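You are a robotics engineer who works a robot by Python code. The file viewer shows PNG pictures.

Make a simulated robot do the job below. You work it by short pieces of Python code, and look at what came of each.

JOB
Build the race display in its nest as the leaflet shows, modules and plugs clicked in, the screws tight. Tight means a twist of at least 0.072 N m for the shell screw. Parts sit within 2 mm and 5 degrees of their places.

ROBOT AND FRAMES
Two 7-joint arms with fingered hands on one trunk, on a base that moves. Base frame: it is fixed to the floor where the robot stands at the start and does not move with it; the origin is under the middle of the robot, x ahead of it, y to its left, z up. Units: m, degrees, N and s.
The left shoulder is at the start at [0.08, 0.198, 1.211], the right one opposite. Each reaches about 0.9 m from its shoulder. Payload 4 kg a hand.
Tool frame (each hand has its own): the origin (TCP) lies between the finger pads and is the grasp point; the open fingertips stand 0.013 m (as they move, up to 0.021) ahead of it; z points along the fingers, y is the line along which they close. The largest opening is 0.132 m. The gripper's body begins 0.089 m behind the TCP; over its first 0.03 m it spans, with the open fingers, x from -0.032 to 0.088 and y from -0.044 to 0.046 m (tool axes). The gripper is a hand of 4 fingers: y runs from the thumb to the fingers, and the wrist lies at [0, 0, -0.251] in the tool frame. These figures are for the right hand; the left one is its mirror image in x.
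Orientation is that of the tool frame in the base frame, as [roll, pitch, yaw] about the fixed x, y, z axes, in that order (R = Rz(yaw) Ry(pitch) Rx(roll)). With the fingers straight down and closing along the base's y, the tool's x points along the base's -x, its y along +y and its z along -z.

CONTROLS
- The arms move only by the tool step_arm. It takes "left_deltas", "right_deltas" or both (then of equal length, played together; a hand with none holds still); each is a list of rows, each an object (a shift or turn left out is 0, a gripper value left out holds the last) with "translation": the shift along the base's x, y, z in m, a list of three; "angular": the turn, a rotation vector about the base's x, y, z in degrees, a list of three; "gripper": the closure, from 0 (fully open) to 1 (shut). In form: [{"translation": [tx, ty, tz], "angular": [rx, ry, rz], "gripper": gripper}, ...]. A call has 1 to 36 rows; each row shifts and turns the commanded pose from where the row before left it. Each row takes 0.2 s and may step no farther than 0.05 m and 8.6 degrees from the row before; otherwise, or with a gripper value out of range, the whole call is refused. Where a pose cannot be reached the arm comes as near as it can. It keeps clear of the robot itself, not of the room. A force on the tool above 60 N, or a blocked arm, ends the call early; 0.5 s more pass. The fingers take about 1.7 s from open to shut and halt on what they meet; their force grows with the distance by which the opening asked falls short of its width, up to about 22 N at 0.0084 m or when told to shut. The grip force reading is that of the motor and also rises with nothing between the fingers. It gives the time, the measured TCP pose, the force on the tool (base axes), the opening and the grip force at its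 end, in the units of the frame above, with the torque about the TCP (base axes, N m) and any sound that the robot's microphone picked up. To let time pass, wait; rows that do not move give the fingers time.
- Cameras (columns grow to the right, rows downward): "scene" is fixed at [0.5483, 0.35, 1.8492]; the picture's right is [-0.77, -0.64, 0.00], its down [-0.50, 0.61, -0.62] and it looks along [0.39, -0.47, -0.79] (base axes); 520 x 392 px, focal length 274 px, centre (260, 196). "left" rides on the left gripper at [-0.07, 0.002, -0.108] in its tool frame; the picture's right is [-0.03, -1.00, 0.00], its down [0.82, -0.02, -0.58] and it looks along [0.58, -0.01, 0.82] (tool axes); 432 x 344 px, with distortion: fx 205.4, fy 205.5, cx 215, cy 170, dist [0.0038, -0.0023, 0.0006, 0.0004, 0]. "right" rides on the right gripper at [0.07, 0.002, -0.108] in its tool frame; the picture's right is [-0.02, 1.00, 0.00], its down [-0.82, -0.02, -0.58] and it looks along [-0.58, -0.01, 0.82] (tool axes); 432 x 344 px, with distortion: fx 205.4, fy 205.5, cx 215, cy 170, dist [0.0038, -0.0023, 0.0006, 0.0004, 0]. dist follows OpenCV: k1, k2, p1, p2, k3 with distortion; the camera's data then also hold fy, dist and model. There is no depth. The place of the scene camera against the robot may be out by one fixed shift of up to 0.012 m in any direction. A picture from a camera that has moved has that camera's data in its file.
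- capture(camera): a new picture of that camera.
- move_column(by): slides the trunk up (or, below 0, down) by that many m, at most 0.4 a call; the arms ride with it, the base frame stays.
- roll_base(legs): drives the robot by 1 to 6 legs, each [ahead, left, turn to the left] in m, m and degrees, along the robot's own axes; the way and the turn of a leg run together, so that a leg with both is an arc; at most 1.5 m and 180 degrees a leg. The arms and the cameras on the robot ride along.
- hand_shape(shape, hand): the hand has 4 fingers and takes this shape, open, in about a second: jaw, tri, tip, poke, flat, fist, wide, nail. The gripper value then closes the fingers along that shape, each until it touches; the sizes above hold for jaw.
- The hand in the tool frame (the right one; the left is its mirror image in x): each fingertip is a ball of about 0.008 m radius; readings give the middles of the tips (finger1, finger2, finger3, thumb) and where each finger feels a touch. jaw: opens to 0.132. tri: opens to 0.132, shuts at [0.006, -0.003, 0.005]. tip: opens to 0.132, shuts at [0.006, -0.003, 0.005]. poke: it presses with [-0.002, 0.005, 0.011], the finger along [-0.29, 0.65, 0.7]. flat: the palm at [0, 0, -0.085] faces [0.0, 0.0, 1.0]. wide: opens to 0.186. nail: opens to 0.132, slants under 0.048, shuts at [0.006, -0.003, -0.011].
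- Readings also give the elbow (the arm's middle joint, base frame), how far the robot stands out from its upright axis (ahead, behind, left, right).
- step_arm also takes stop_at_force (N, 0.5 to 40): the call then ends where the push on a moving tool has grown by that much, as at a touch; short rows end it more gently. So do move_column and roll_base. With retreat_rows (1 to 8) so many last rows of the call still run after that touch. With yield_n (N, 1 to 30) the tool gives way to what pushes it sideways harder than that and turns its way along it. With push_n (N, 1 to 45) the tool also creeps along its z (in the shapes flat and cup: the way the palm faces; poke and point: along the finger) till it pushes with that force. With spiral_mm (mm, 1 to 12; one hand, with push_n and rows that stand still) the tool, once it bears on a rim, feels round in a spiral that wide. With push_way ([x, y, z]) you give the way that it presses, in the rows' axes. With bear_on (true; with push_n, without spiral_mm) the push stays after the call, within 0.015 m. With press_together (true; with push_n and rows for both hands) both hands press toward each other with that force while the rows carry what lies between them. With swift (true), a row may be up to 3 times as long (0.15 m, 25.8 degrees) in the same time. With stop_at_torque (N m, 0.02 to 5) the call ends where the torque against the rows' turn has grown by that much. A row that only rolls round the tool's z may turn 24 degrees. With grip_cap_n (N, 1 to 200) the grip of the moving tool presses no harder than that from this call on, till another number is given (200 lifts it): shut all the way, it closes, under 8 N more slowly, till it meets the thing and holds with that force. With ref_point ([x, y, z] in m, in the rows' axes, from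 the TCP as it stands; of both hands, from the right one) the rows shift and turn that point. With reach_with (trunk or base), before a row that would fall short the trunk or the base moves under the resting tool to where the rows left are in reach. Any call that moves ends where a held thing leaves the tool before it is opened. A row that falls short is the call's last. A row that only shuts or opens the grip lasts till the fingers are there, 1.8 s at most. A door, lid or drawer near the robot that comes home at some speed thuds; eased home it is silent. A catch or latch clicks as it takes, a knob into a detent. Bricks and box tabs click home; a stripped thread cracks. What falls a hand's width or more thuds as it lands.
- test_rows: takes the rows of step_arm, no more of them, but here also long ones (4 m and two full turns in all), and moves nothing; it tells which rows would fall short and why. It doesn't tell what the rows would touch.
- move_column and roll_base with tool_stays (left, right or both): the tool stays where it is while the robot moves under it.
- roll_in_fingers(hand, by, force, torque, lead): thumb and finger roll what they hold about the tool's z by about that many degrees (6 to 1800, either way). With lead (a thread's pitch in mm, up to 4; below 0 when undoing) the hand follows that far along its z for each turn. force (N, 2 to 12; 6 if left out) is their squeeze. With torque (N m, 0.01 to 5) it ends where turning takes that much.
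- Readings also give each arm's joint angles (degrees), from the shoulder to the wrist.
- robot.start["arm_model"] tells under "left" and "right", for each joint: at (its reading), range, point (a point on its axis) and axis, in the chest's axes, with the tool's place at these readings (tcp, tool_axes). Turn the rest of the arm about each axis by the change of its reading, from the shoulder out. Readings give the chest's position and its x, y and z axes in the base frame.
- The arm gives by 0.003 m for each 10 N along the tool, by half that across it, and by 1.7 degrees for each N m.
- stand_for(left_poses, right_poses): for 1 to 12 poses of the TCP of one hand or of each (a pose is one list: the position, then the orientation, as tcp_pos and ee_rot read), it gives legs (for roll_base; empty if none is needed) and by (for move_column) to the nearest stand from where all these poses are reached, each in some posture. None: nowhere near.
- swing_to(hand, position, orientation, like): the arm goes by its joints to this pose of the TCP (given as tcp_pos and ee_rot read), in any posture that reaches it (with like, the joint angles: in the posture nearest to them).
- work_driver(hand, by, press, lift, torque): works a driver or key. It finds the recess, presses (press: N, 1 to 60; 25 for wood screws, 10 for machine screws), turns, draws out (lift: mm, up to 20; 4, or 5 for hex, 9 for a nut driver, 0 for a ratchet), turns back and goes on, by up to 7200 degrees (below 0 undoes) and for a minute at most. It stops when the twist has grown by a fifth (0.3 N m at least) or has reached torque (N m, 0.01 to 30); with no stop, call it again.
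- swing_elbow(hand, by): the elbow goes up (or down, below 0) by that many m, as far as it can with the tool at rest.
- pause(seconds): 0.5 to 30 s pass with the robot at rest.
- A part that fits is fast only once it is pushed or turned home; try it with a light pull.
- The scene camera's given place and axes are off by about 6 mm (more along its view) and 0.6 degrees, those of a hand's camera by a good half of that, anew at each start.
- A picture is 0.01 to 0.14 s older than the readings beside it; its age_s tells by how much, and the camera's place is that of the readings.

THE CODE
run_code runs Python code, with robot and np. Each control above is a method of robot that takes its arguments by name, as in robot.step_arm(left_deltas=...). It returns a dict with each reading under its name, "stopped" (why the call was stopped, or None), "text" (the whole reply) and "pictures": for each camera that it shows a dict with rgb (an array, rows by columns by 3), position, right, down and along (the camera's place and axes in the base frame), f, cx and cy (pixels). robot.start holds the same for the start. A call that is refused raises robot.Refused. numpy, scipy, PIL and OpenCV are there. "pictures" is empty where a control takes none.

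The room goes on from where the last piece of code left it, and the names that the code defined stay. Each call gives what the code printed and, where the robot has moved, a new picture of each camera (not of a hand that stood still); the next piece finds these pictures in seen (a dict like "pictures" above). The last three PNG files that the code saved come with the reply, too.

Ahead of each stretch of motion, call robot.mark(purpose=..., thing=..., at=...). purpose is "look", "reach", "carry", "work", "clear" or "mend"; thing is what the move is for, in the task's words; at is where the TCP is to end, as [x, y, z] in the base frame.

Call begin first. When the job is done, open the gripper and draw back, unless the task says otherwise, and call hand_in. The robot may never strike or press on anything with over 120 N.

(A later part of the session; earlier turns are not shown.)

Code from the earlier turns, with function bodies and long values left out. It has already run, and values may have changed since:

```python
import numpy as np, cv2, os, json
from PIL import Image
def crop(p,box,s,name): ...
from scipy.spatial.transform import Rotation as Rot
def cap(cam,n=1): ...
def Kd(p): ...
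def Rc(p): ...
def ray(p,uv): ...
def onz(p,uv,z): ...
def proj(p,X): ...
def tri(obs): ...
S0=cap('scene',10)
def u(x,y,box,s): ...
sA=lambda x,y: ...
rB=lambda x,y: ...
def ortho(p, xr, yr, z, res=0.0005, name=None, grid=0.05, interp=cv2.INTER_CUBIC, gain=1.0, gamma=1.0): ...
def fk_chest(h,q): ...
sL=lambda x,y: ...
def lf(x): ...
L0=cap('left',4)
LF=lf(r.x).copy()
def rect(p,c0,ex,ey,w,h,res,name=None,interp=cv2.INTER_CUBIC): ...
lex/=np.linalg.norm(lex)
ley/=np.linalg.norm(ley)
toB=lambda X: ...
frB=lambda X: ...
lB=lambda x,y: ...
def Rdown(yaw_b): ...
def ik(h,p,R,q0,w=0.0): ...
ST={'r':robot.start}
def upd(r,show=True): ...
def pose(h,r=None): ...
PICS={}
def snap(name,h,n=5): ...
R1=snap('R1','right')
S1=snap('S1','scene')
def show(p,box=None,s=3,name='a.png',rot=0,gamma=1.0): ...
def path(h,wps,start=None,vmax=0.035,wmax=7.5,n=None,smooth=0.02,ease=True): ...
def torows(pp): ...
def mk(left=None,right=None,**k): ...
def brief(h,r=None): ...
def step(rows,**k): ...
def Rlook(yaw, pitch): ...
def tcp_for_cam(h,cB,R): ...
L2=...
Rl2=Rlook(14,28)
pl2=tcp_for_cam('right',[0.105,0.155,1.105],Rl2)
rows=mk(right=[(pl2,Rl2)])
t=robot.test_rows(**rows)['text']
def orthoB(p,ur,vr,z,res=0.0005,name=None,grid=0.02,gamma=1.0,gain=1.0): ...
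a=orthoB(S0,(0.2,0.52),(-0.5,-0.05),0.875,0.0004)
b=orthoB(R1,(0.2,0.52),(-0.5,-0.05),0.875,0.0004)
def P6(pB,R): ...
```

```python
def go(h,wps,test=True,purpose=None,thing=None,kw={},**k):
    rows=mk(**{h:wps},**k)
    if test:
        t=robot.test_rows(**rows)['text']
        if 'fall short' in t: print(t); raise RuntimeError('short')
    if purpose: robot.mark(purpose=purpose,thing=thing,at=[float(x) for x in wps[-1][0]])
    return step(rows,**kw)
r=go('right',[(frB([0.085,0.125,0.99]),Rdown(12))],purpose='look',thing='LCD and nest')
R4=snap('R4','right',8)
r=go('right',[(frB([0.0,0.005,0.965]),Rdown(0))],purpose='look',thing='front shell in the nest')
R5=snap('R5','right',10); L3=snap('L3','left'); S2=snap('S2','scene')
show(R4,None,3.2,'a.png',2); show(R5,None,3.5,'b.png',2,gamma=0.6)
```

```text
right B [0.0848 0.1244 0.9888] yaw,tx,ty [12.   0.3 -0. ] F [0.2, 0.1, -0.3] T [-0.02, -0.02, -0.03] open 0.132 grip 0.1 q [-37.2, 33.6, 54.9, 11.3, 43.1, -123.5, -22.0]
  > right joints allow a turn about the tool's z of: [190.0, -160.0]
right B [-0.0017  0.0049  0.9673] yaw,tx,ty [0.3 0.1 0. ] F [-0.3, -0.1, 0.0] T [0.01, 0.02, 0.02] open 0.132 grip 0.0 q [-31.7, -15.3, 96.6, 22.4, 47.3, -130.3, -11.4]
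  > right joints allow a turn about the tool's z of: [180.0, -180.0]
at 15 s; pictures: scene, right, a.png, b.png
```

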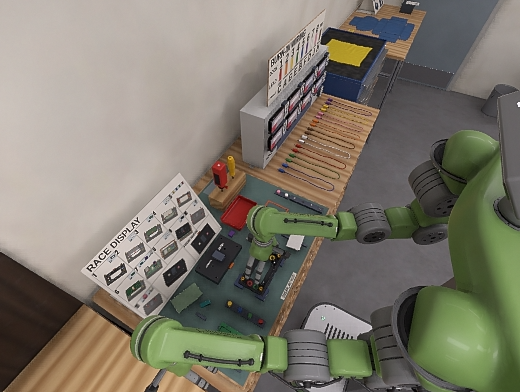

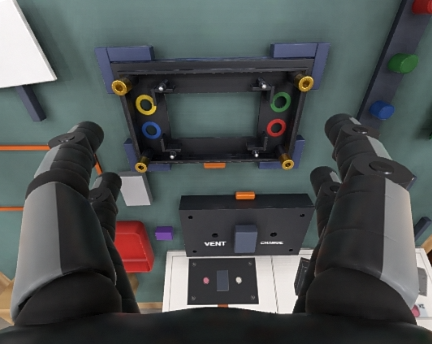

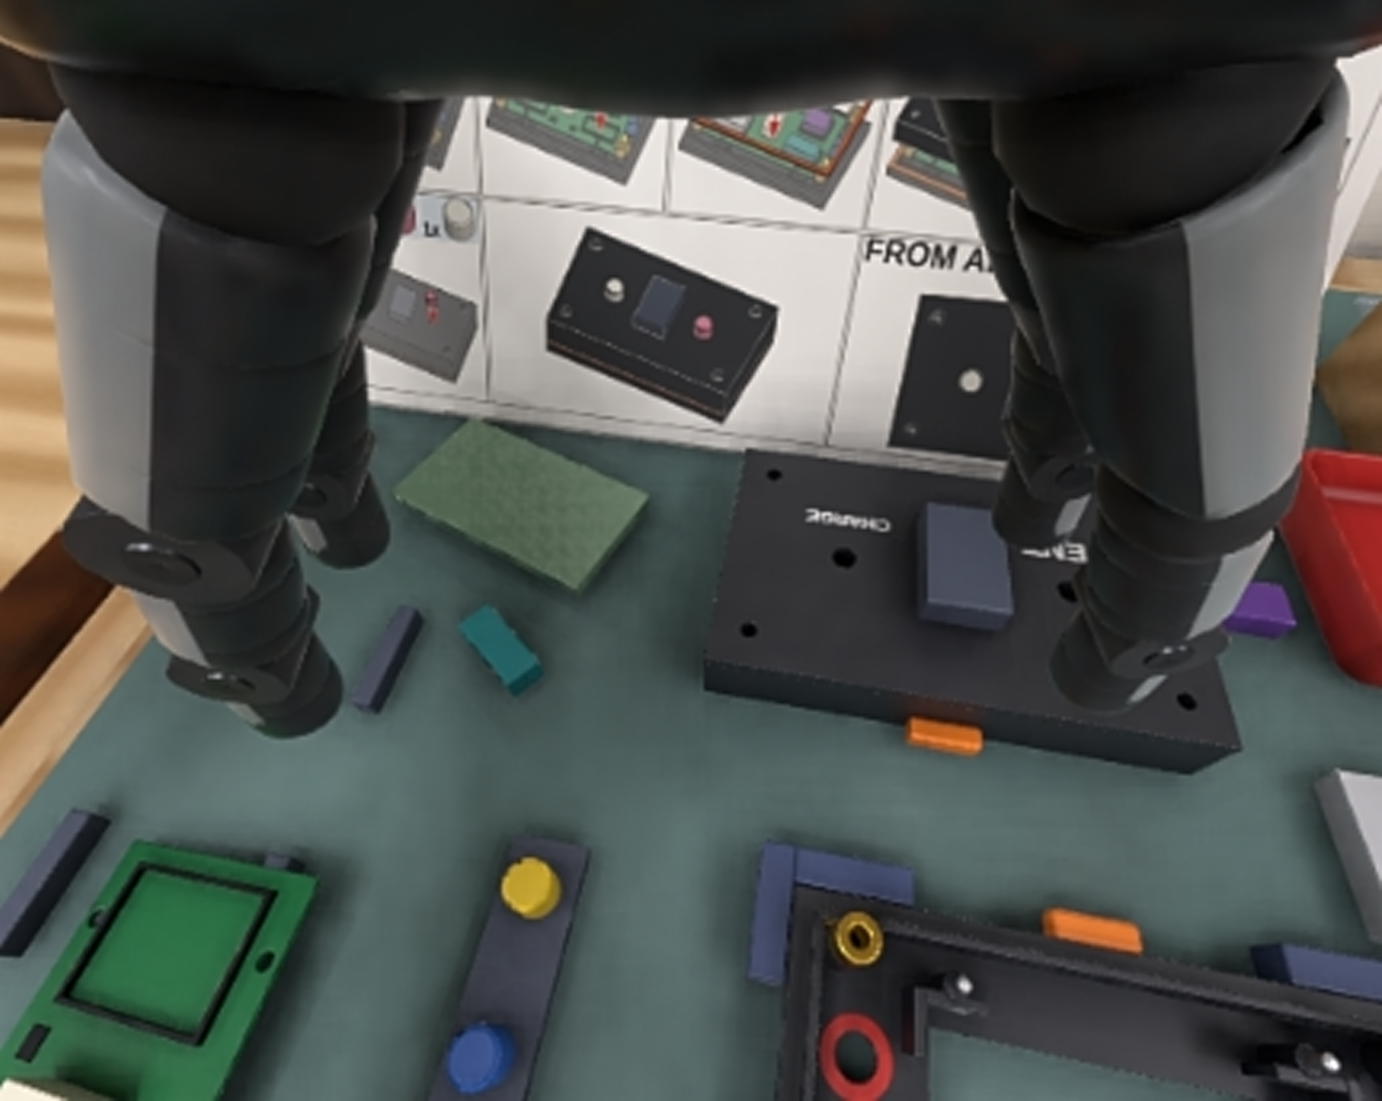

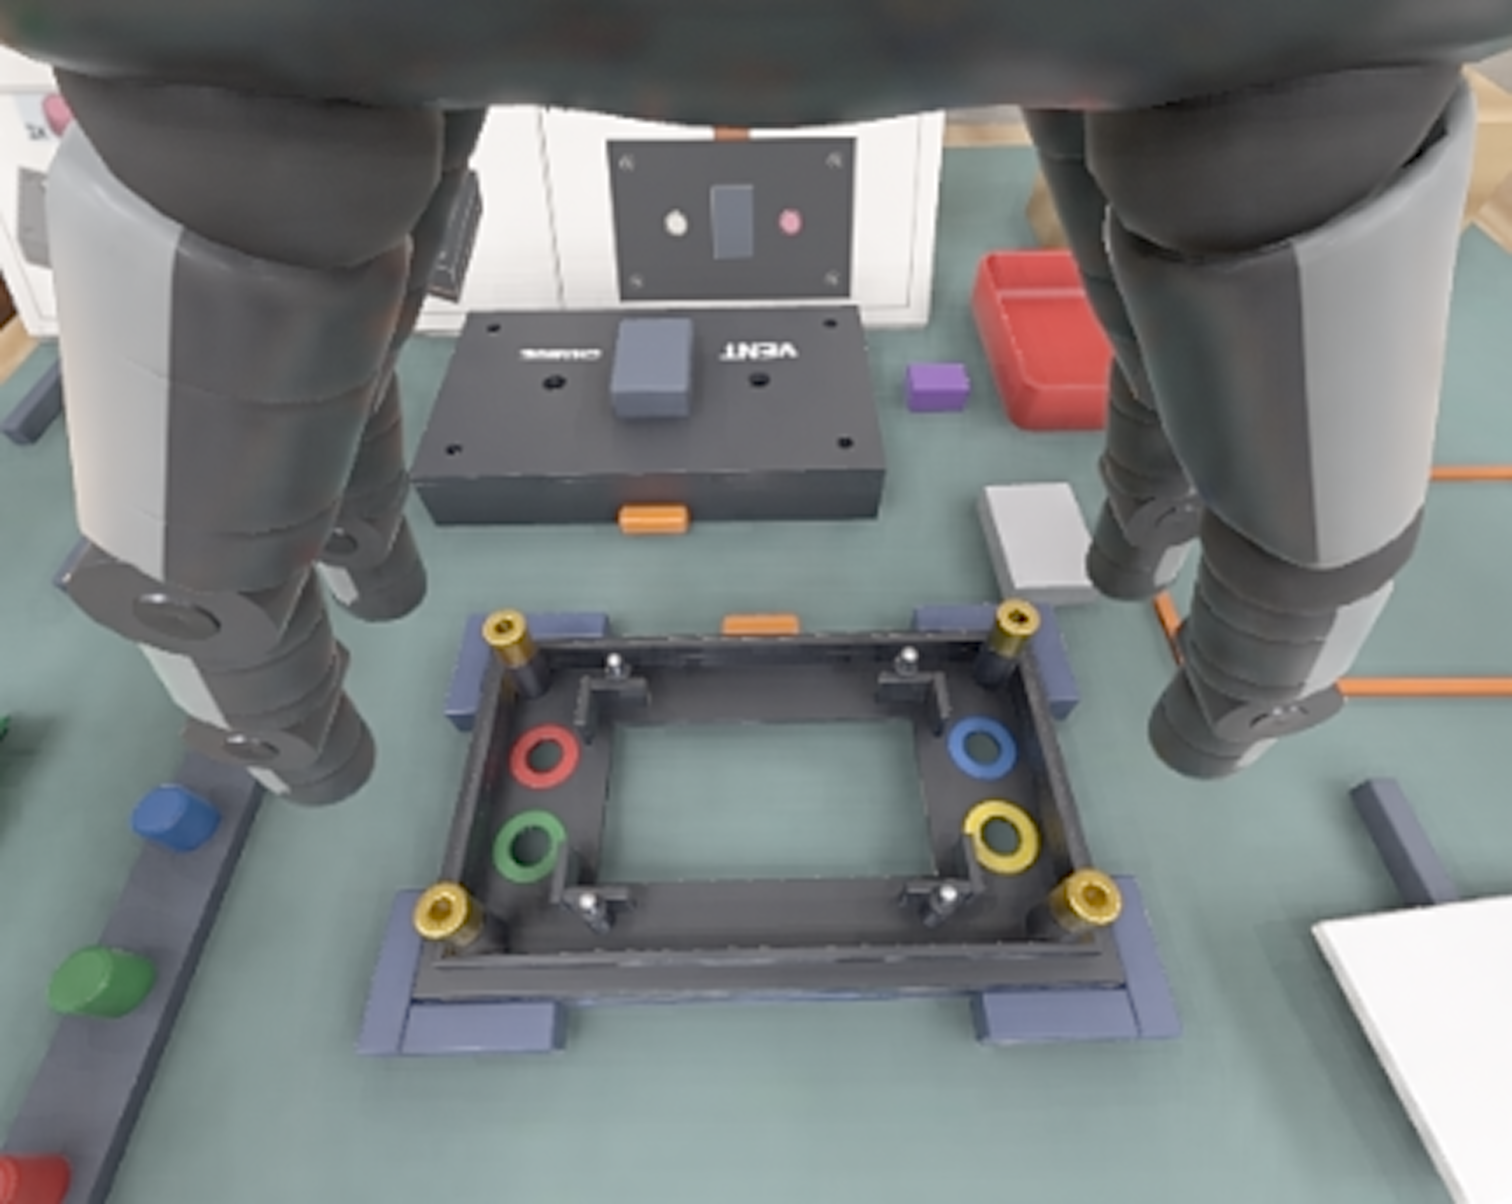

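```python
show(R5,(90,30,340,185),6,'a.png',2,gamma=0.55)
orthoB(R5,(-0.07,0.08),(-0.1,0.115),0.88,0.00015,'b.png',grid=0.01,gamma=0.55)
show(R4,(0,0,220,110),7,'c.png',2,gamma=0.55)
```

```text
at 15 s; pictures: a.png, b.png, c.png
```

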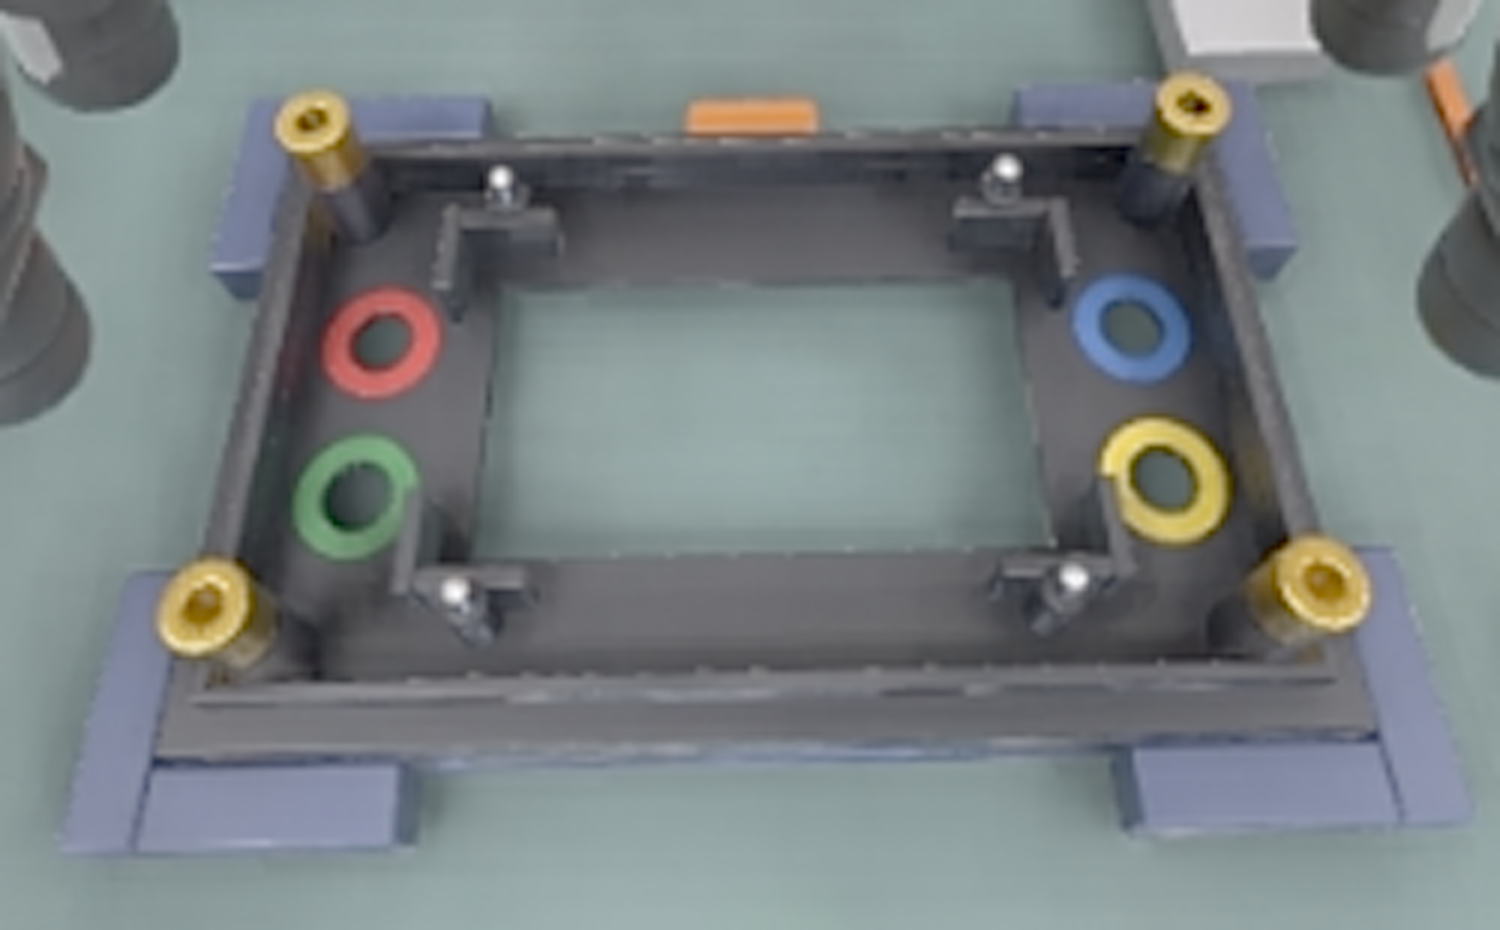

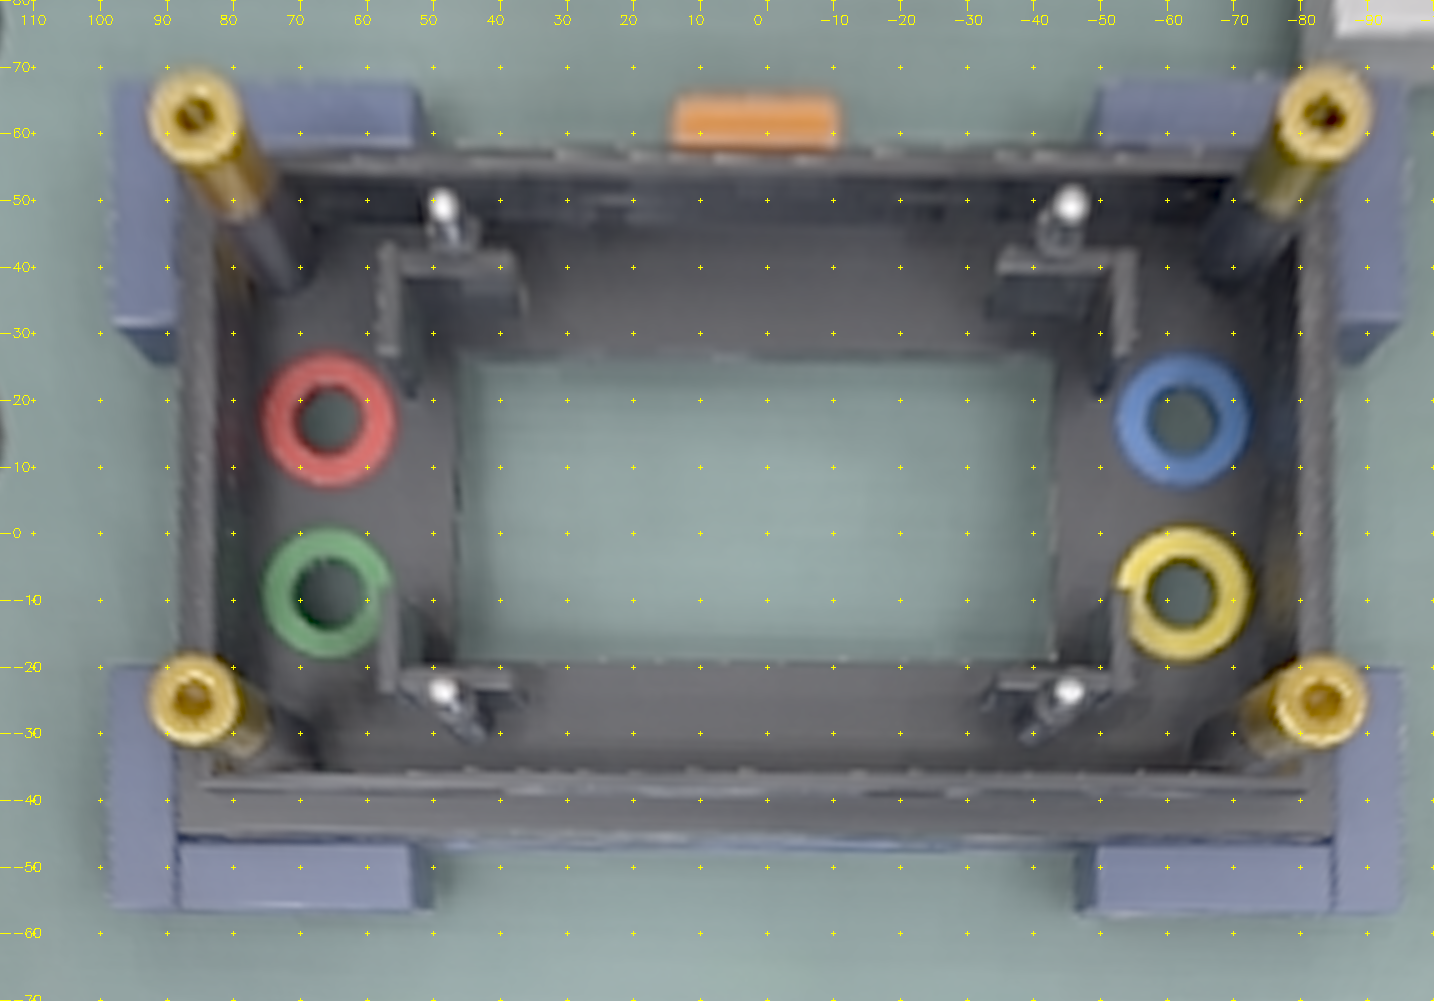

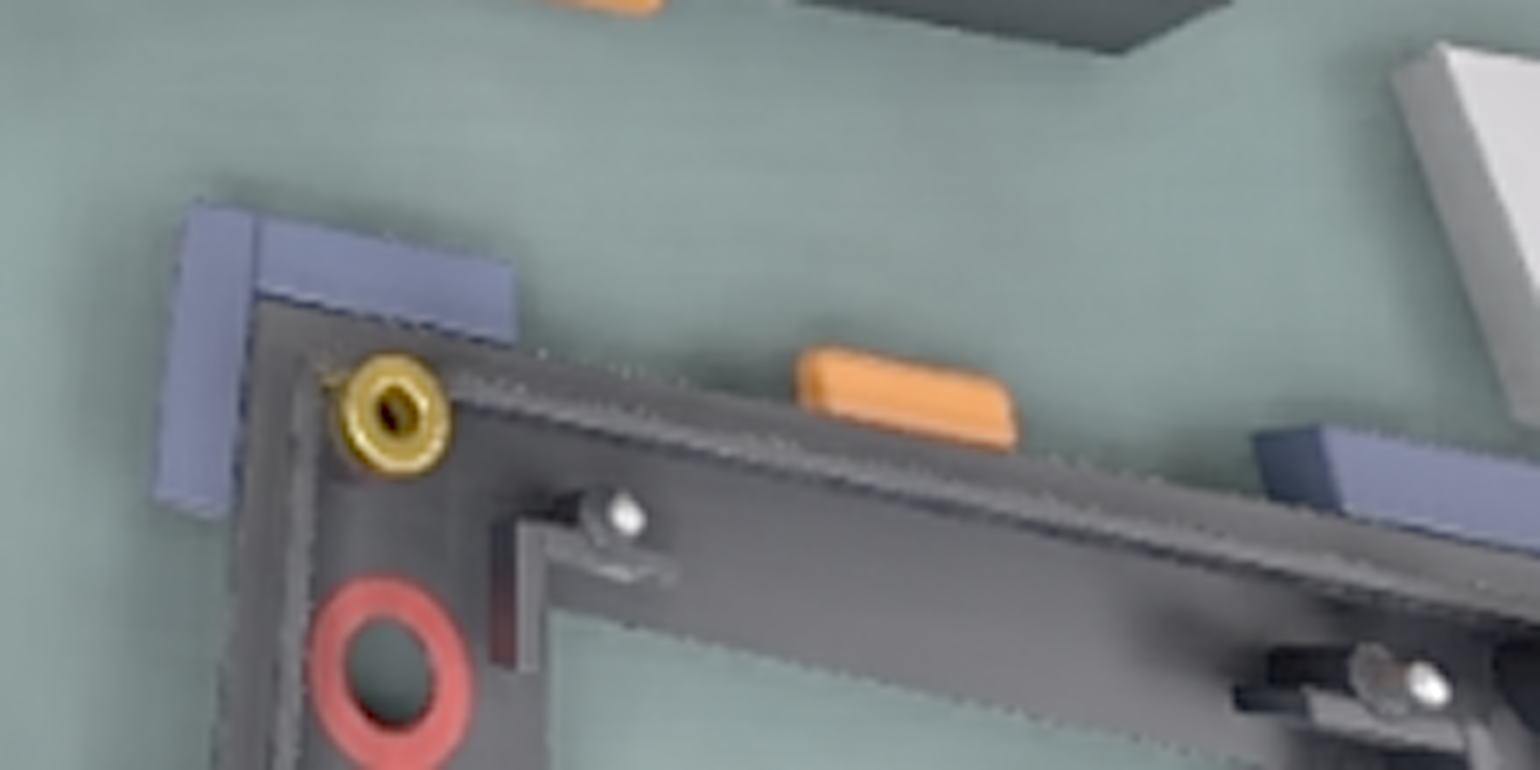

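```python
def draw(p,curves,box=None,s=4,name='a.png',rot=0,gamma=1.0,cam=None,pts=None):
    a=p.get('rgbf',p['rgb']).astype(np.float32)
    if box is None: box=(0,0,a.shape[1],a.shape[0])
    a=cv2.resize(a[box[1]:box[3],box[0]:box[2]],None,fx=s,fy=s,interpolation=cv2.INTER_CUBIC)
    a=(np.clip(a/255,0,1)**gamma*255).astype(np.uint8).copy()
    cols=[(255,0,0),(0,255,255),(255,255,0),(255,0,255),(0,255,0)]
    for i,c in enumerate(curves):
        c=np.array(c); uv=np.atleast_2d(proj(cam or p,c)) if c.shape[-1]==3 else np.atleast_2d(c)
        q=((uv-np.array(box[:2])+.5)*s-.5)
        if len(q)==1: cv2.drawMarker(a,tuple(int(round(x)) for x in q[0]),cols[0],cv2.MARKER_CROSS,9,1)
        else: cv2.polylines(a,[np.round(q*16).astype(np.int32)],False,cols[0],1,cv2.LINE_AA,4)
    if pts is not None:
        for uv in pts:
            q=((np.array(uv)-np.array(box[:2])+.5)*s-.5); cv2.circle(a,tuple(int(round(x)) for x in q),1,(0,255,255),-1)
    if rot: a=np.ascontiguousarray(np.rot90(a,rot))
    if name: Image.fromarray(a).save(name)
    return a
def ballsil(p,c,r):
    d=c-p['position'];D=np.linalg.norm(d);d=d/D
    a=np.cross(d,[0.3,0.5,0.8]);a/=np.linalg.norm(a);b=np.cross(d,a);t=np.linspace(0,2*np.pi,60)
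    rr=r*np.sqrt(1-r*r/D/D); return c-d*r*r/D+rr*(np.outer(np.cos(t),a)+np.outer(np.sin(t),b))
tips=np.array(ST['r']['right_fingertips']); print(tips)
for k in('R1','R2','R3','R4','R5'):
    p=PICS[k]; print(k,(p['position']-p['tcp'])@p['R'],(Rc(p)@p['R']).ravel())
cs=[ballsil(R5,R5['tcp']+R5['R']@t,0.008) for t in tips]
a=draw(R5,cs,(30,105,135,225),7,None,gamma=0.55); b=draw(R5,cs,(300,105,405,225),7,None,gamma=0.55)
Image.fromarray(np.c_['1',a,b] if False else np.concatenate([a,b],1)).save('a.png')
```

```text
[[ 0.0183  0.0748  0.0048]
 [-0.0176  0.0737  0.005 ]
 [-0.0175 -0.0742  0.0051]
 [ 0.0178 -0.0737  0.0046]]
R1 [ 0.0702  0.0007 -0.1094] [-0.0266  0.9996 -0.0003 -0.8172 -0.0219 -0.576  -0.5758 -0.0151  0.8175]
R2 [ 0.0685  0.0008 -0.1067] [-0.0249  0.9997  0.0014 -0.8164 -0.0195 -0.5771 -0.5769 -0.0155  0.8167]
R3 [ 0.0699  0.0027 -0.107 ] [-0.0264  0.9997 -0.0014 -0.8156 -0.0223 -0.5781 -0.578  -0.0141  0.8159]
R4 [ 0.0704  0.0005 -0.1093] [-0.0228  0.9997  0.002  -0.8151 -0.0174 -0.5791 -0.5789 -0.0148  0.8153]
R5 [ 0.0683  0.001  -0.1089] [-0.0262  0.9997  0.0014 -0.8161 -0.0206 -0.5776 -0.5773 -0.0163  0.8163]
at 15 s; pictures: a.png
```

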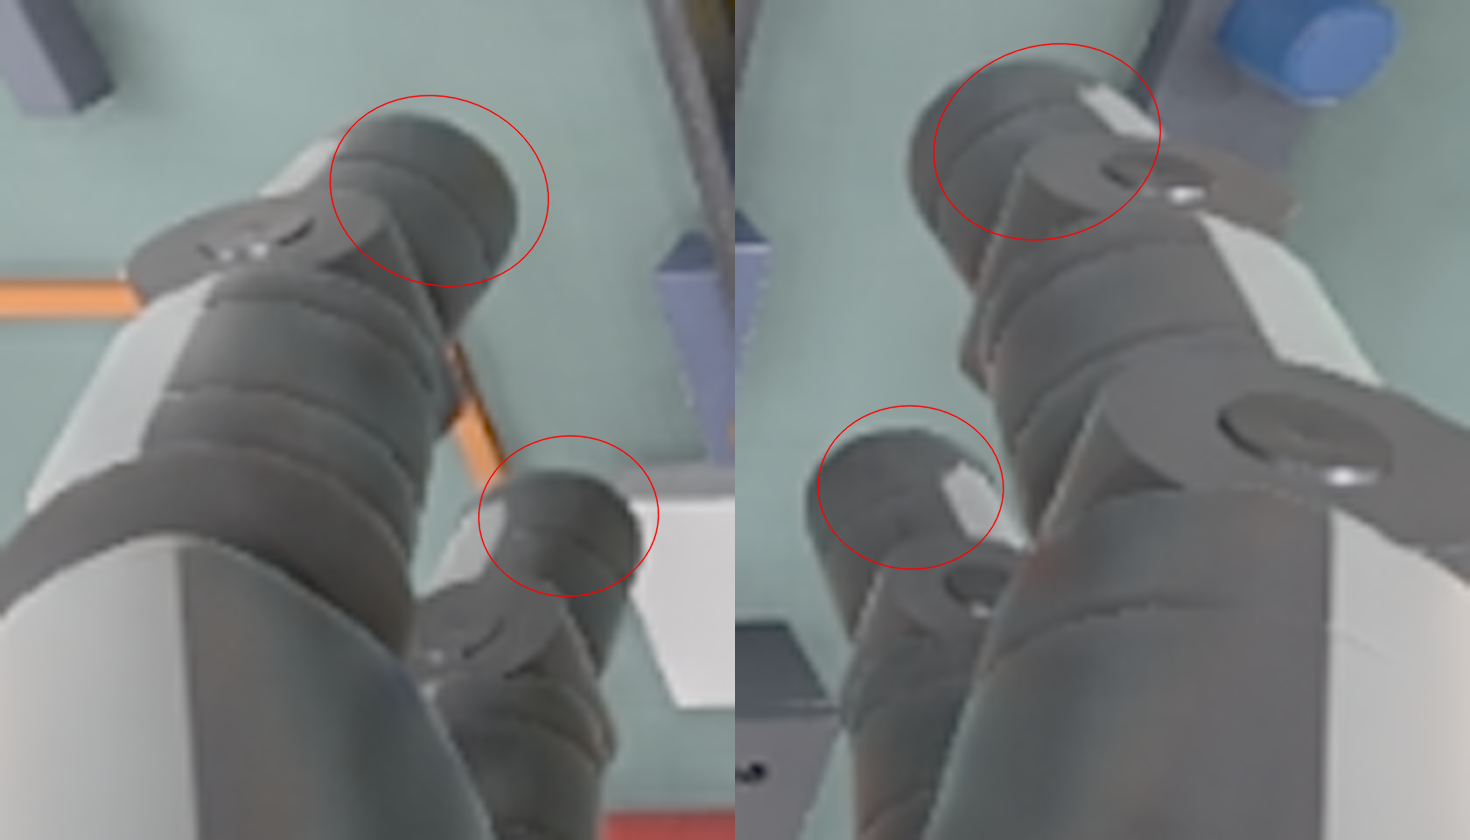

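```python
print(ST['r']['right_tcp_pos'],ST['r']['right_ee_rot'],ST['r']['pictures'].keys())
for i in range(4):
    r=robot.capture(camera='right'); print(list(r.keys()) if i==0 else '', r.get('right_tcp_pos'),r.get('right_ee_rot'),r['pictures']['right']['position'],r['pictures']['right']['along'])
print(r['text'])
print(seen['right']['position'])
def fk_base(h,r):
    p,R,pts=fk_chest(h,r[h+'_joint angles']); C=np.array(r['chest axes']).T; c=np.array(r['chest position'])
    return c+C@p,C@R,pts@C.T+c
print(fk_base('right',ST['r'])[0],fk_base('right',robot.start)[0],robot.start['right_tcp_pos'])
```

```text
[0.8074, 0.0345, 0.9673] [179.9, 0.0, -168.6] dict_keys([])
['stopped', 'text', 'taken', 'pictures'] None None [0.7403 0.0218 1.0762] [ 0.5689  0.0995 -0.8164]
 None None [0.7403 0.0218 1.0762] [ 0.5689  0.0995 -0.8164]
 None None [0.7403 0.0218 1.0762] [ 0.5689  0.0995 -0.8164]
 None None [0.7403 0.0218 1.0762] [ 0.5689  0.0995 -0.8164]
taken
[0.7403 0.0218 1.0762]
[0.8047 0.0357 0.9679] [ 0.577  -0.2595  0.9878] [0.5804, -0.2615, 0.986]
at 15 s; pictures: none, as the robot has not moved
```

```python
robot.mark(purpose='reach',thing='lens',at=[float(x) for x in frB([0.384,-0.246,0.885])])
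r=upd(robot.hand_shape(shape='nail',hand='right')); print(r['text'])
R6=snap('R6','right',8); S3=snap('S3','scene',6)
show(R6,None,3.2,'a.png',2,gamma=0.6); show(S3,(225,200,305,300),10,'b.png',gamma=0.7)
```

```text
time: 16.0
left_tcp_pos: [0.7674, 0.3994, 1.0307]
left_ee_rot: [179.8, 0.3, -79.0]
left_contact_force: [-0.7, -0.5, 0.0]
left_wrist_torque: [-0.02, 0.03, 0.04]
left_opening: 0.1318
left_grip_force: 0.1
left_shape: jaw
left_fingertips: [[-0.0179, 0.074, 0.0052], [0.0183, 0.0741, 0.0048], [0.0185, -0.0741, 0.0052], [-0.0176, -0.0735, 0.005]]
left_joint angles: [26.3, -5.4, 86.3, 36.4, 108.4, 160.6, -97.7]
left_elbow: [0.536, 0.2225, 1.1746]
right_tcp_pos: [0.8073, 0.0342, 0.9672]
right_ee_rot: [-180.0, -0.2, -168.7]
right_contact_force: [-0.6, -0.3, -0.2]
right_wrist_torque: [-0.02, 0.01, 0.01]
right_opening: 0.132
right_grip_force: 0.0
right_shape: nail
right_fingertips: [[0.0183, 0.0748, 0.0048], [-0.0176, 0.0737, 0.005], [-0.0175, -0.0742, 0.0051], [0.0178, -0.0737, 0.0046]]
right_joint angles: [-31.7, -15.1, 96.5, 22.2, 47.3, -130.4, -11.3]
right_elbow: [0.583, -0.1765, 1.1832]
trunk travel left (down, up): [-0.744, 0.096]
robot x, y, heading: [0.3723, -0.083, 11.0]
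stands out: [0.562, 0.275, 0.491, 0.294]
chest position: [0.3739, -0.0792, 1.3333]
chest axes: [[0.9814, 0.1918, -0.002], [-0.1918, 0.9814, -0.0011], [0.0018, 0.0014, 1.0]]
at 16 s; pictures: scene, a.png, b.png
```

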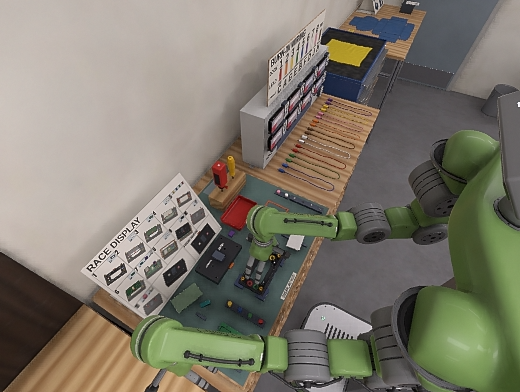

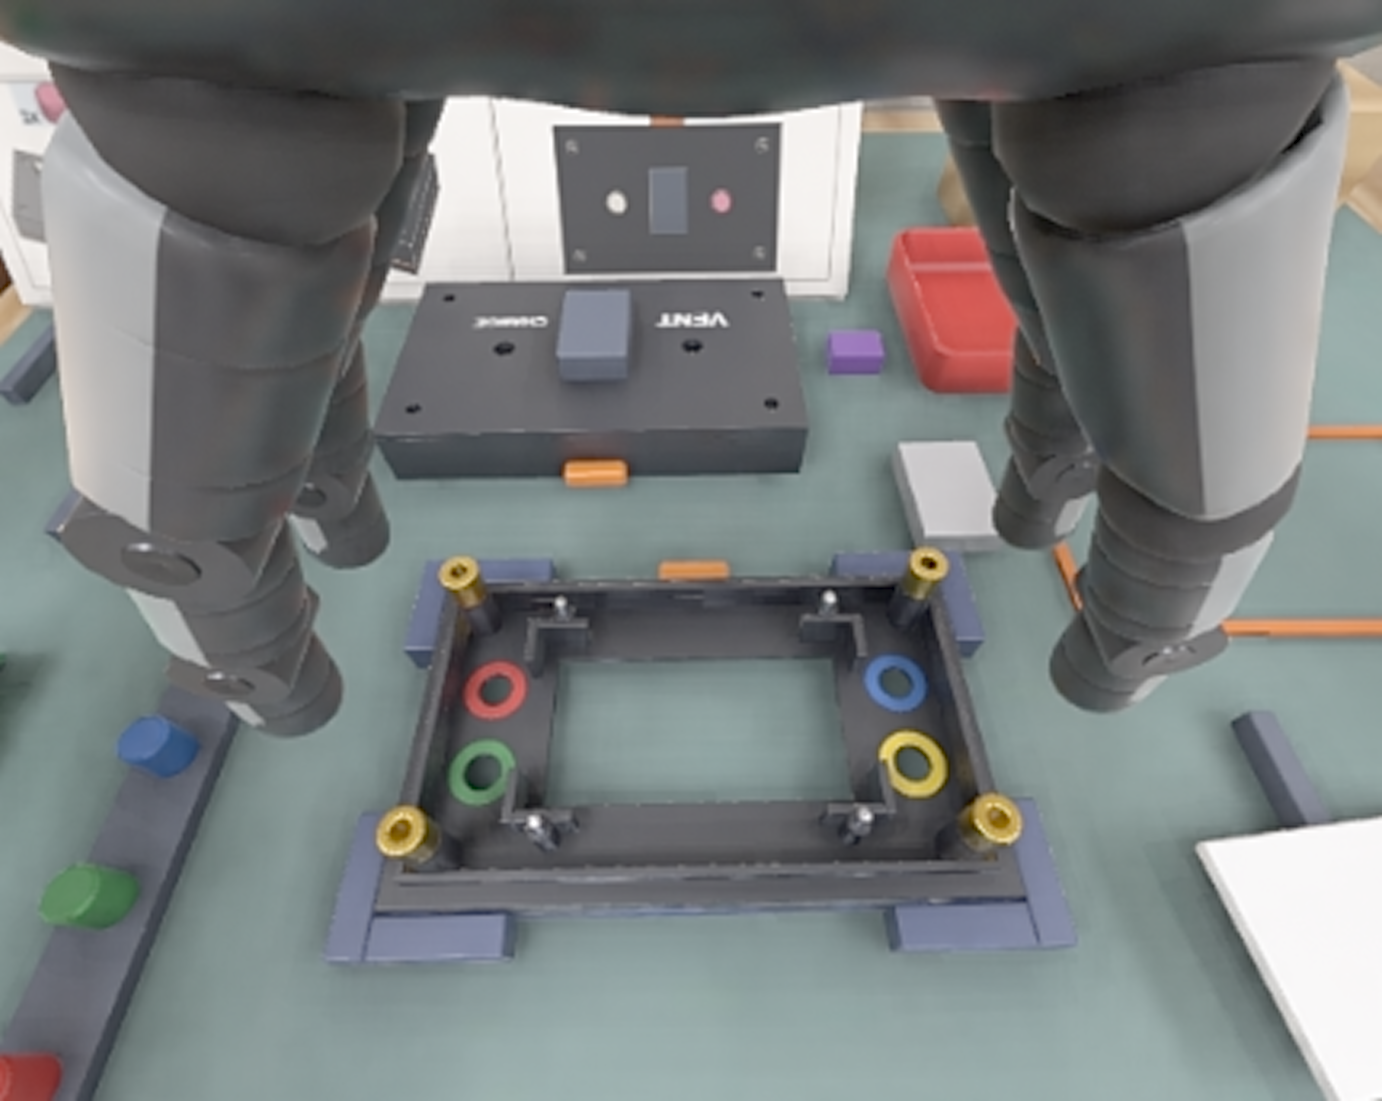

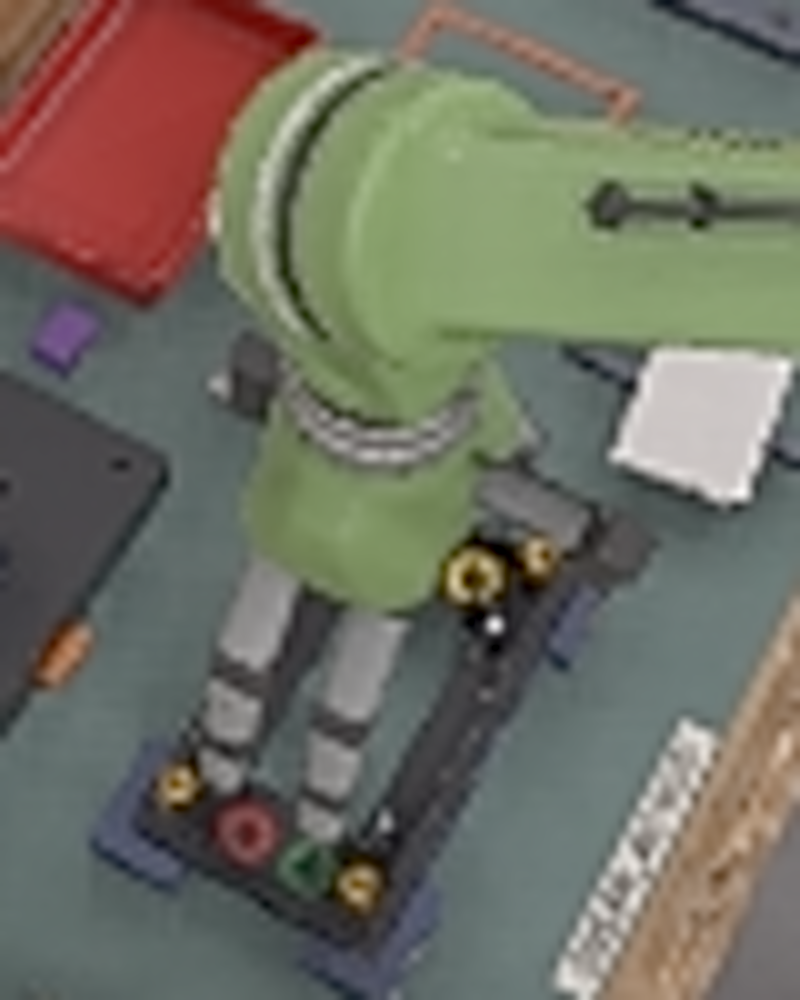

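```python
show(S1,(275,320,365,392),10,'a.png'); show(L0,(195,105,310,210),10,'b.png')
# side table edge: line in scene (88,305)-(190,392); in L2 along y~52
for z in (0.8,0.85,0.9,0.95,1.0):
    print(z,toB(onz(S0,[(88,304),(188,390)],z)).ravel(),toB(onz(L2,[(0,51),(430,66)],z)).ravel())
show(S2,(270,285,390,392),8,'c.png')
```

```text
0.8 [0.5147 0.3957 0.8    0.0269 0.427  0.8   ] [-0.2826  0.4044  0.8     0.3439  0.3992  0.8   ]
0.85 [0.4808 0.3942 0.85   0.0163 0.4241 0.85  ] [-0.2369  0.4097  0.85    0.297   0.4053  0.85  ]
0.9 [0.447  0.3927 0.9    0.0057 0.4211 0.9   ] [-0.1912  0.4149  0.9     0.2501  0.4113  0.9   ]
0.95 [ 0.4132  0.3912  0.95   -0.0048  0.4181  0.95  ] [-0.1455  0.4202  0.95    0.2032  0.4173  0.95  ]
1.0 [ 0.3793  0.3897  1.     -0.0154  0.4151  1.    ] [-0.0998  0.4254  1.      0.1563  0.4233  1.    ]
at 16 s; pictures: a.png, b.png, c.png
```

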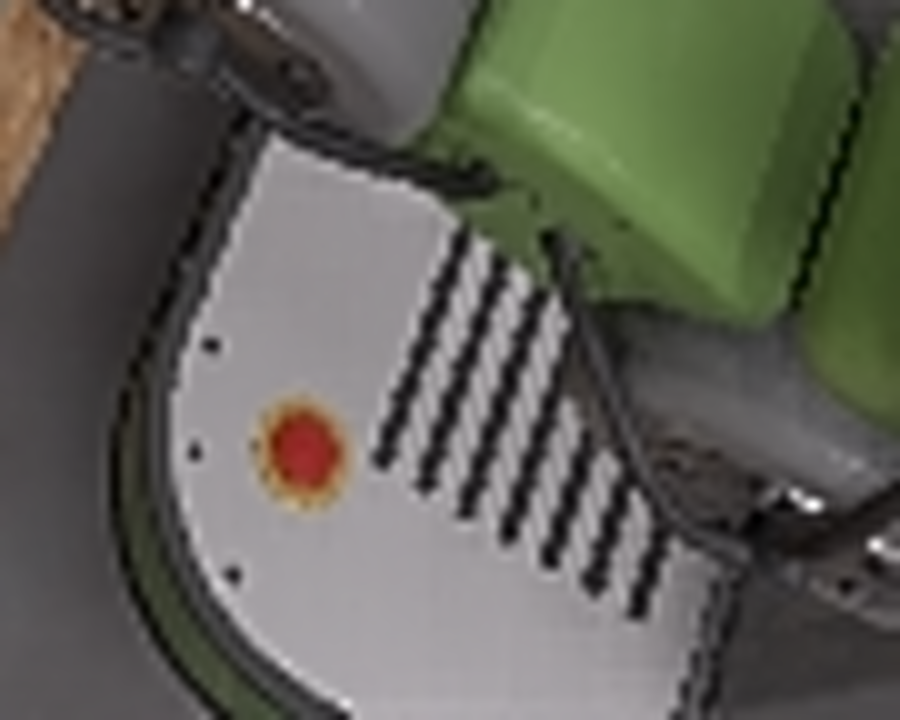

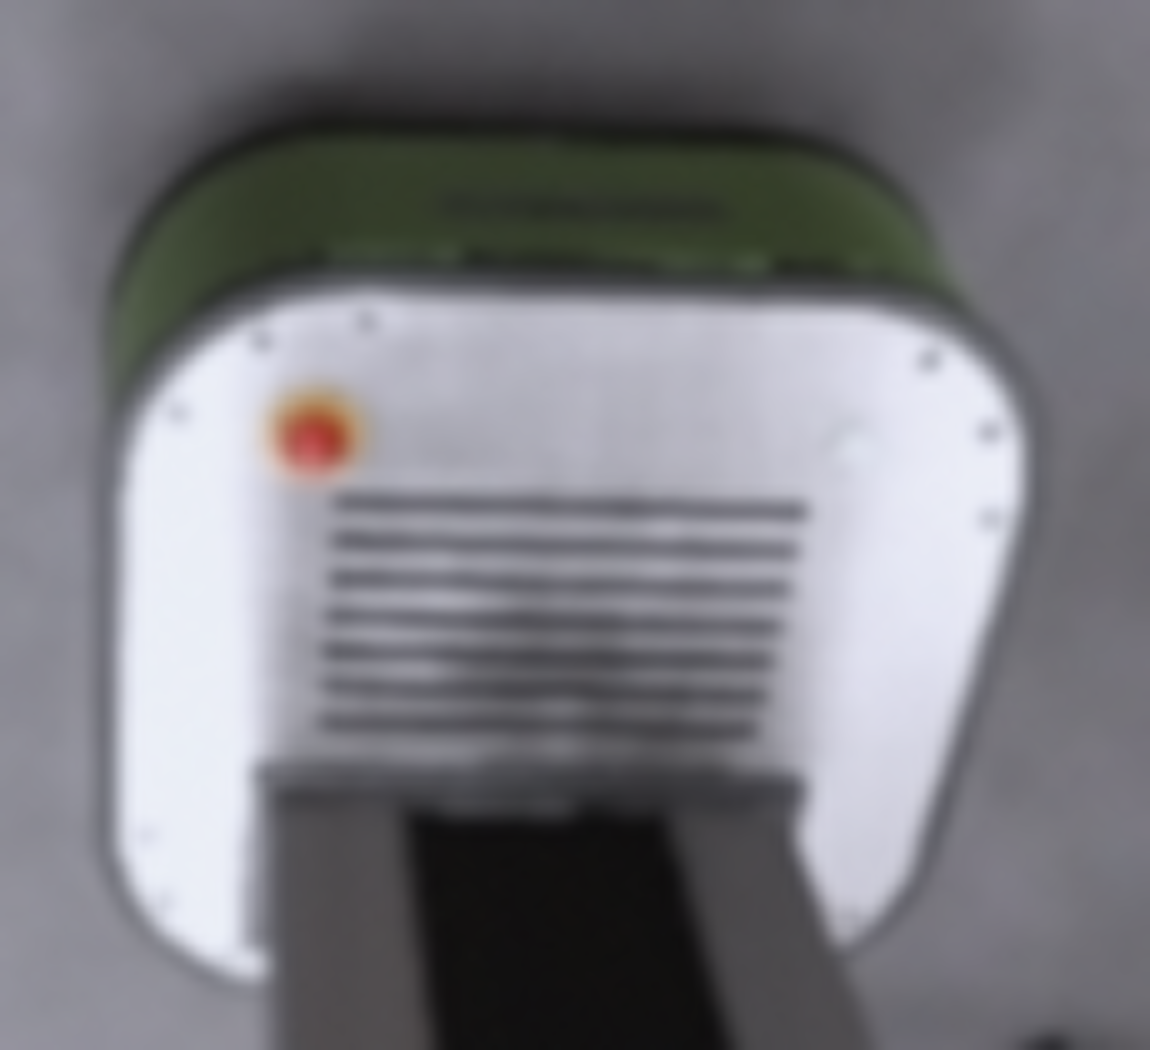

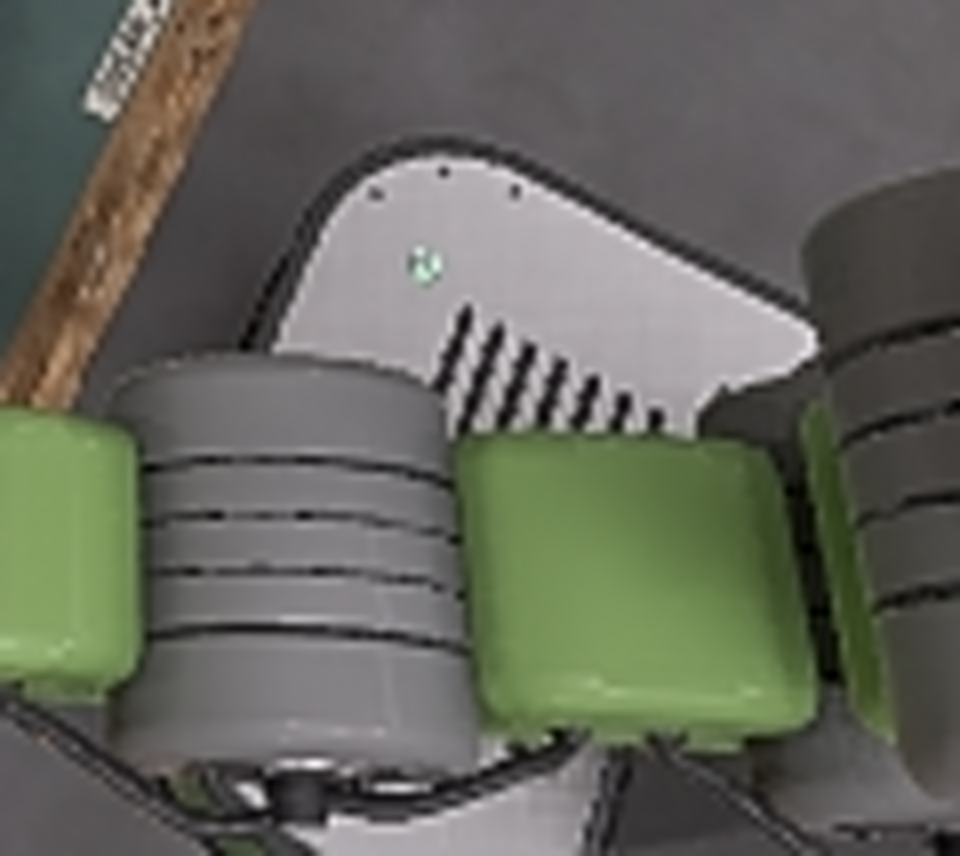

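```python
def incam(p,xyh):
    q=dict(p); Rz=Rot.from_euler('z',xyh[2],degrees=True).as_matrix()
    q['position']=(p['position']-np.r_[xyh[0],xyh[1],0])@Rz
    for k in('right','down','along'): q[k]=p[k]@Rz
    return q
S1b=incam(S1,[0.3724,-0.083,11.0])
a_=lambda x,y:u(x,y,(275,320),10); b_=lambda x,y:u(x,y,(195,105),10)
for s_,l_ in[((210,345),(366,321)),((195,452),(262,341)),((233,573),(177,412)),((380,465),(333,500))]:
    print(tri([(S1b,a_(*s_)),(L0,b_(*l_))]))
zt=0.33
for zt in (0.3,0.33):
  print(zt,onz(L0,[b_(*x) for x in[(560,270),(100,600),(1010,600),(170,345),(985,335),(130,925)]],zt).round(3).tolist())
show(S0,(40,270,220,392),7,'a.png')
```

```text
(array([0.2054, 0.1026, 0.2368]), [array([-0.06,  0.1 ]), array([0.12, 0.03])])
(array([0.1927, 0.1494, 0.2344]), [array([-0.12,  0.17]), array([0.2 , 0.06])])
(array([0.1554, 0.1877, 0.2364]), [array([-0.17,  0.23]), array([0.26, 0.09])])
(array([0.109 , 0.1108, 0.2363]), [array([-0.17,  0.28]), array([0.31, 0.08])])
0.3 [[0.262, 0.03, 0.3], [0.091, 0.223, 0.3], [0.102, -0.2, 0.3], [0.223, 0.193, 0.3], [0.237, -0.155, 0.3], [-0.113, 0.208, 0.3]]
0.33 [[0.276, 0.036, 0.33], [0.111, 0.222, 0.33], [0.122, -0.185, 0.33], [0.238, 0.192, 0.33], [0.251, -0.142, 0.33], [-0.085, 0.207, 0.33]]
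at 16 s; pictures: a.png
```

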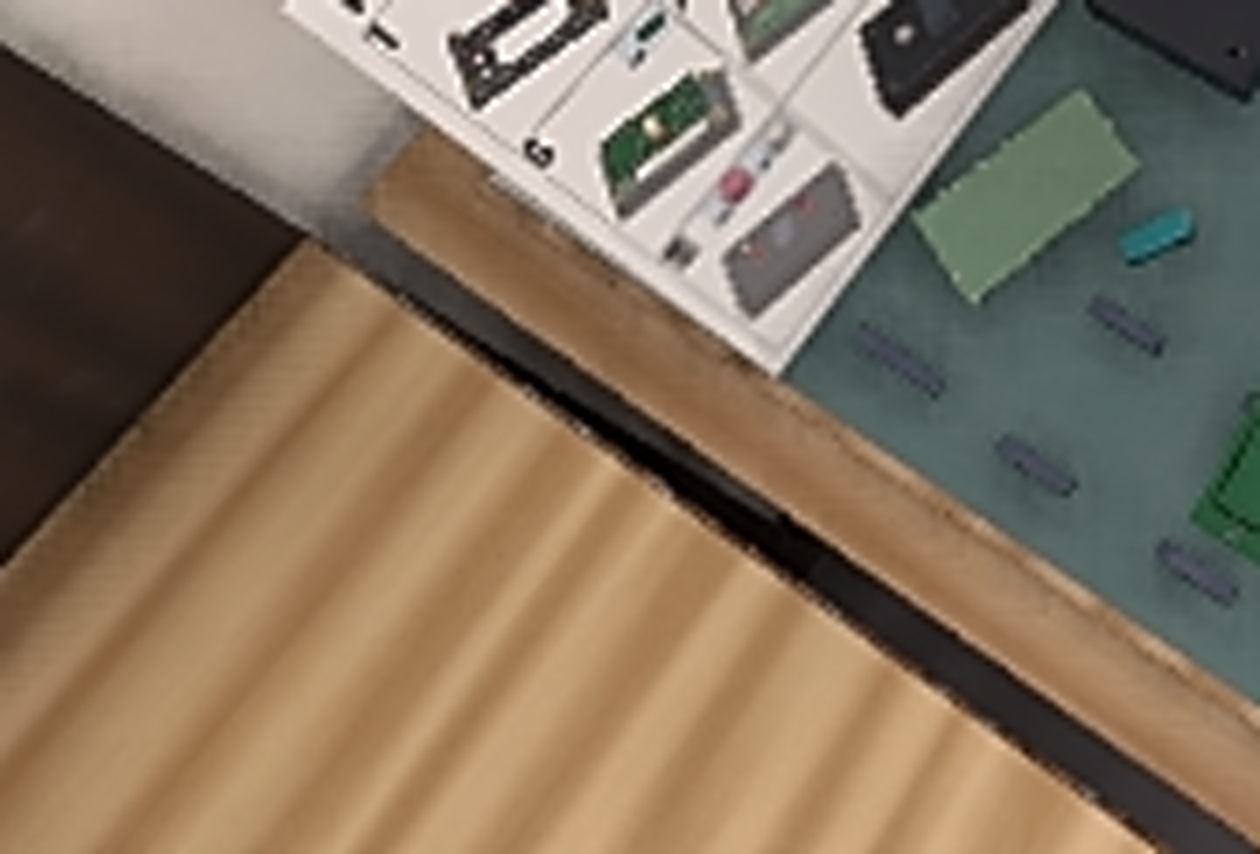

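```python
def ur(x,y,s=3.2,box=(0,0,432,344)):  # pixel of a picture shown turned by 180
    return np.array([box[2]-(x+.5)/s-.5, box[3]-(y+.5)/s-.5])
sb=lambda x,y:u(x,y,(195,145),14)
for n,a,b in [('red top',(333,282),(461,217)),('yel top',(490,178),(682,286)),('red hole',(378,640),(540,492)),('yel hole',(530,458),(690,487)),('block FL top',(385,818),(438,541)),('block BL top',(188,722),(457,448)),('block FR top',(715,410),(790,533)),('red top FL',(350,348),(403,252)),('red top BL',(238,305),(418,198)),('red top FR',(428,268),(517,250))]:
    X,e=tri([(S0,sb(*a)),(R1,ur(*b))]); print(n,toB(X),e)
def intool(p,tcp,R):
    q=dict(p); q['position']=(p['position']-tcp)@R
    for k in('right','down','along'): q[k]=p[k]@R
    return q
T0=intool(S0,*pose('right',robot.start)); T1=intool(S1,R1['tcp'],R1['R']); T3=intool(S3,R6['tcp'],R6['R'])
print('knob',tri([(T0,u(245,422,(335,165),9)),(T1,u(212,492,(235,80),9)),(T3,u(252,372,(225,200),10))]))
print('cam',tri([(T0,u(572,603,(335,165),9)),(T1,u(505,598,(235,80),9)),(T3,u(620,547,(225,200),10))]))
orthoB(S0,(-0.3,1.2),(-0.3,0.8),0.0,0.001,'a.png',grid=0.1,gamma=0.5)
orthoB(S0,(-0.5,1.2),(-3.5,-0.8),0.0,0.002,'b.png',grid=0.2,gamma=0.7)
```

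```text
red top [ 0.2976 -0.208   1.0999] [array([-0.03, -0.12]), array([ 0.14, -0.39])]
yel top [ 0.3008 -0.2876  1.0696] [array([-0.  , -0.03]), array([ 0.04, -0.08])]
red hole [ 0.3022 -0.2065  0.9438] [array([0.05, 0.07]), array([-0.04,  0.19])]
yel hole [ 0.3006 -0.2903  0.9463] [array([-0.04, -0.07]), array([ 0.06, -0.2 ])]
block FL top [ 0.2683 -0.1547  0.9403] [array([-0.44, -0.52]), array([ 0.31, -1.62])]
block BL top [ 0.3362 -0.1539  0.9433] [array([-0.12, -0.19]), array([ 0.12, -0.48])]
block FR top [ 0.2654 -0.3416  0.9427] [array([-0.45, -0.79]), array([ 0.73, -2.29])]
red top FL [ 0.2804 -0.1905  1.0977] [array([0.03, 0.08]), array([-0.09,  0.27])]
red top BL [ 0.3154 -0.1887  1.0987] [array([0.02, 0.07]), array([-0.07,  0.21])]
red top FR [ 0.2812 -0.229   1.0958] [array([-0.08, -0.33]), array([ 0.45, -1.11])]
knob (array([-0.0409, -0.0047, -0.1189]), [array([ 0.29, -0.73]), array([-0.34,  0.38]), array([0.2 , 0.41])])
cam (array([ 0.0836, -0.0067, -0.1169]), [array([ 0.45, -0.08]), array([0.2 , 0.32]), array([-0.61, -0.19])])
at 16 s; pictures: a.png, b.png
```

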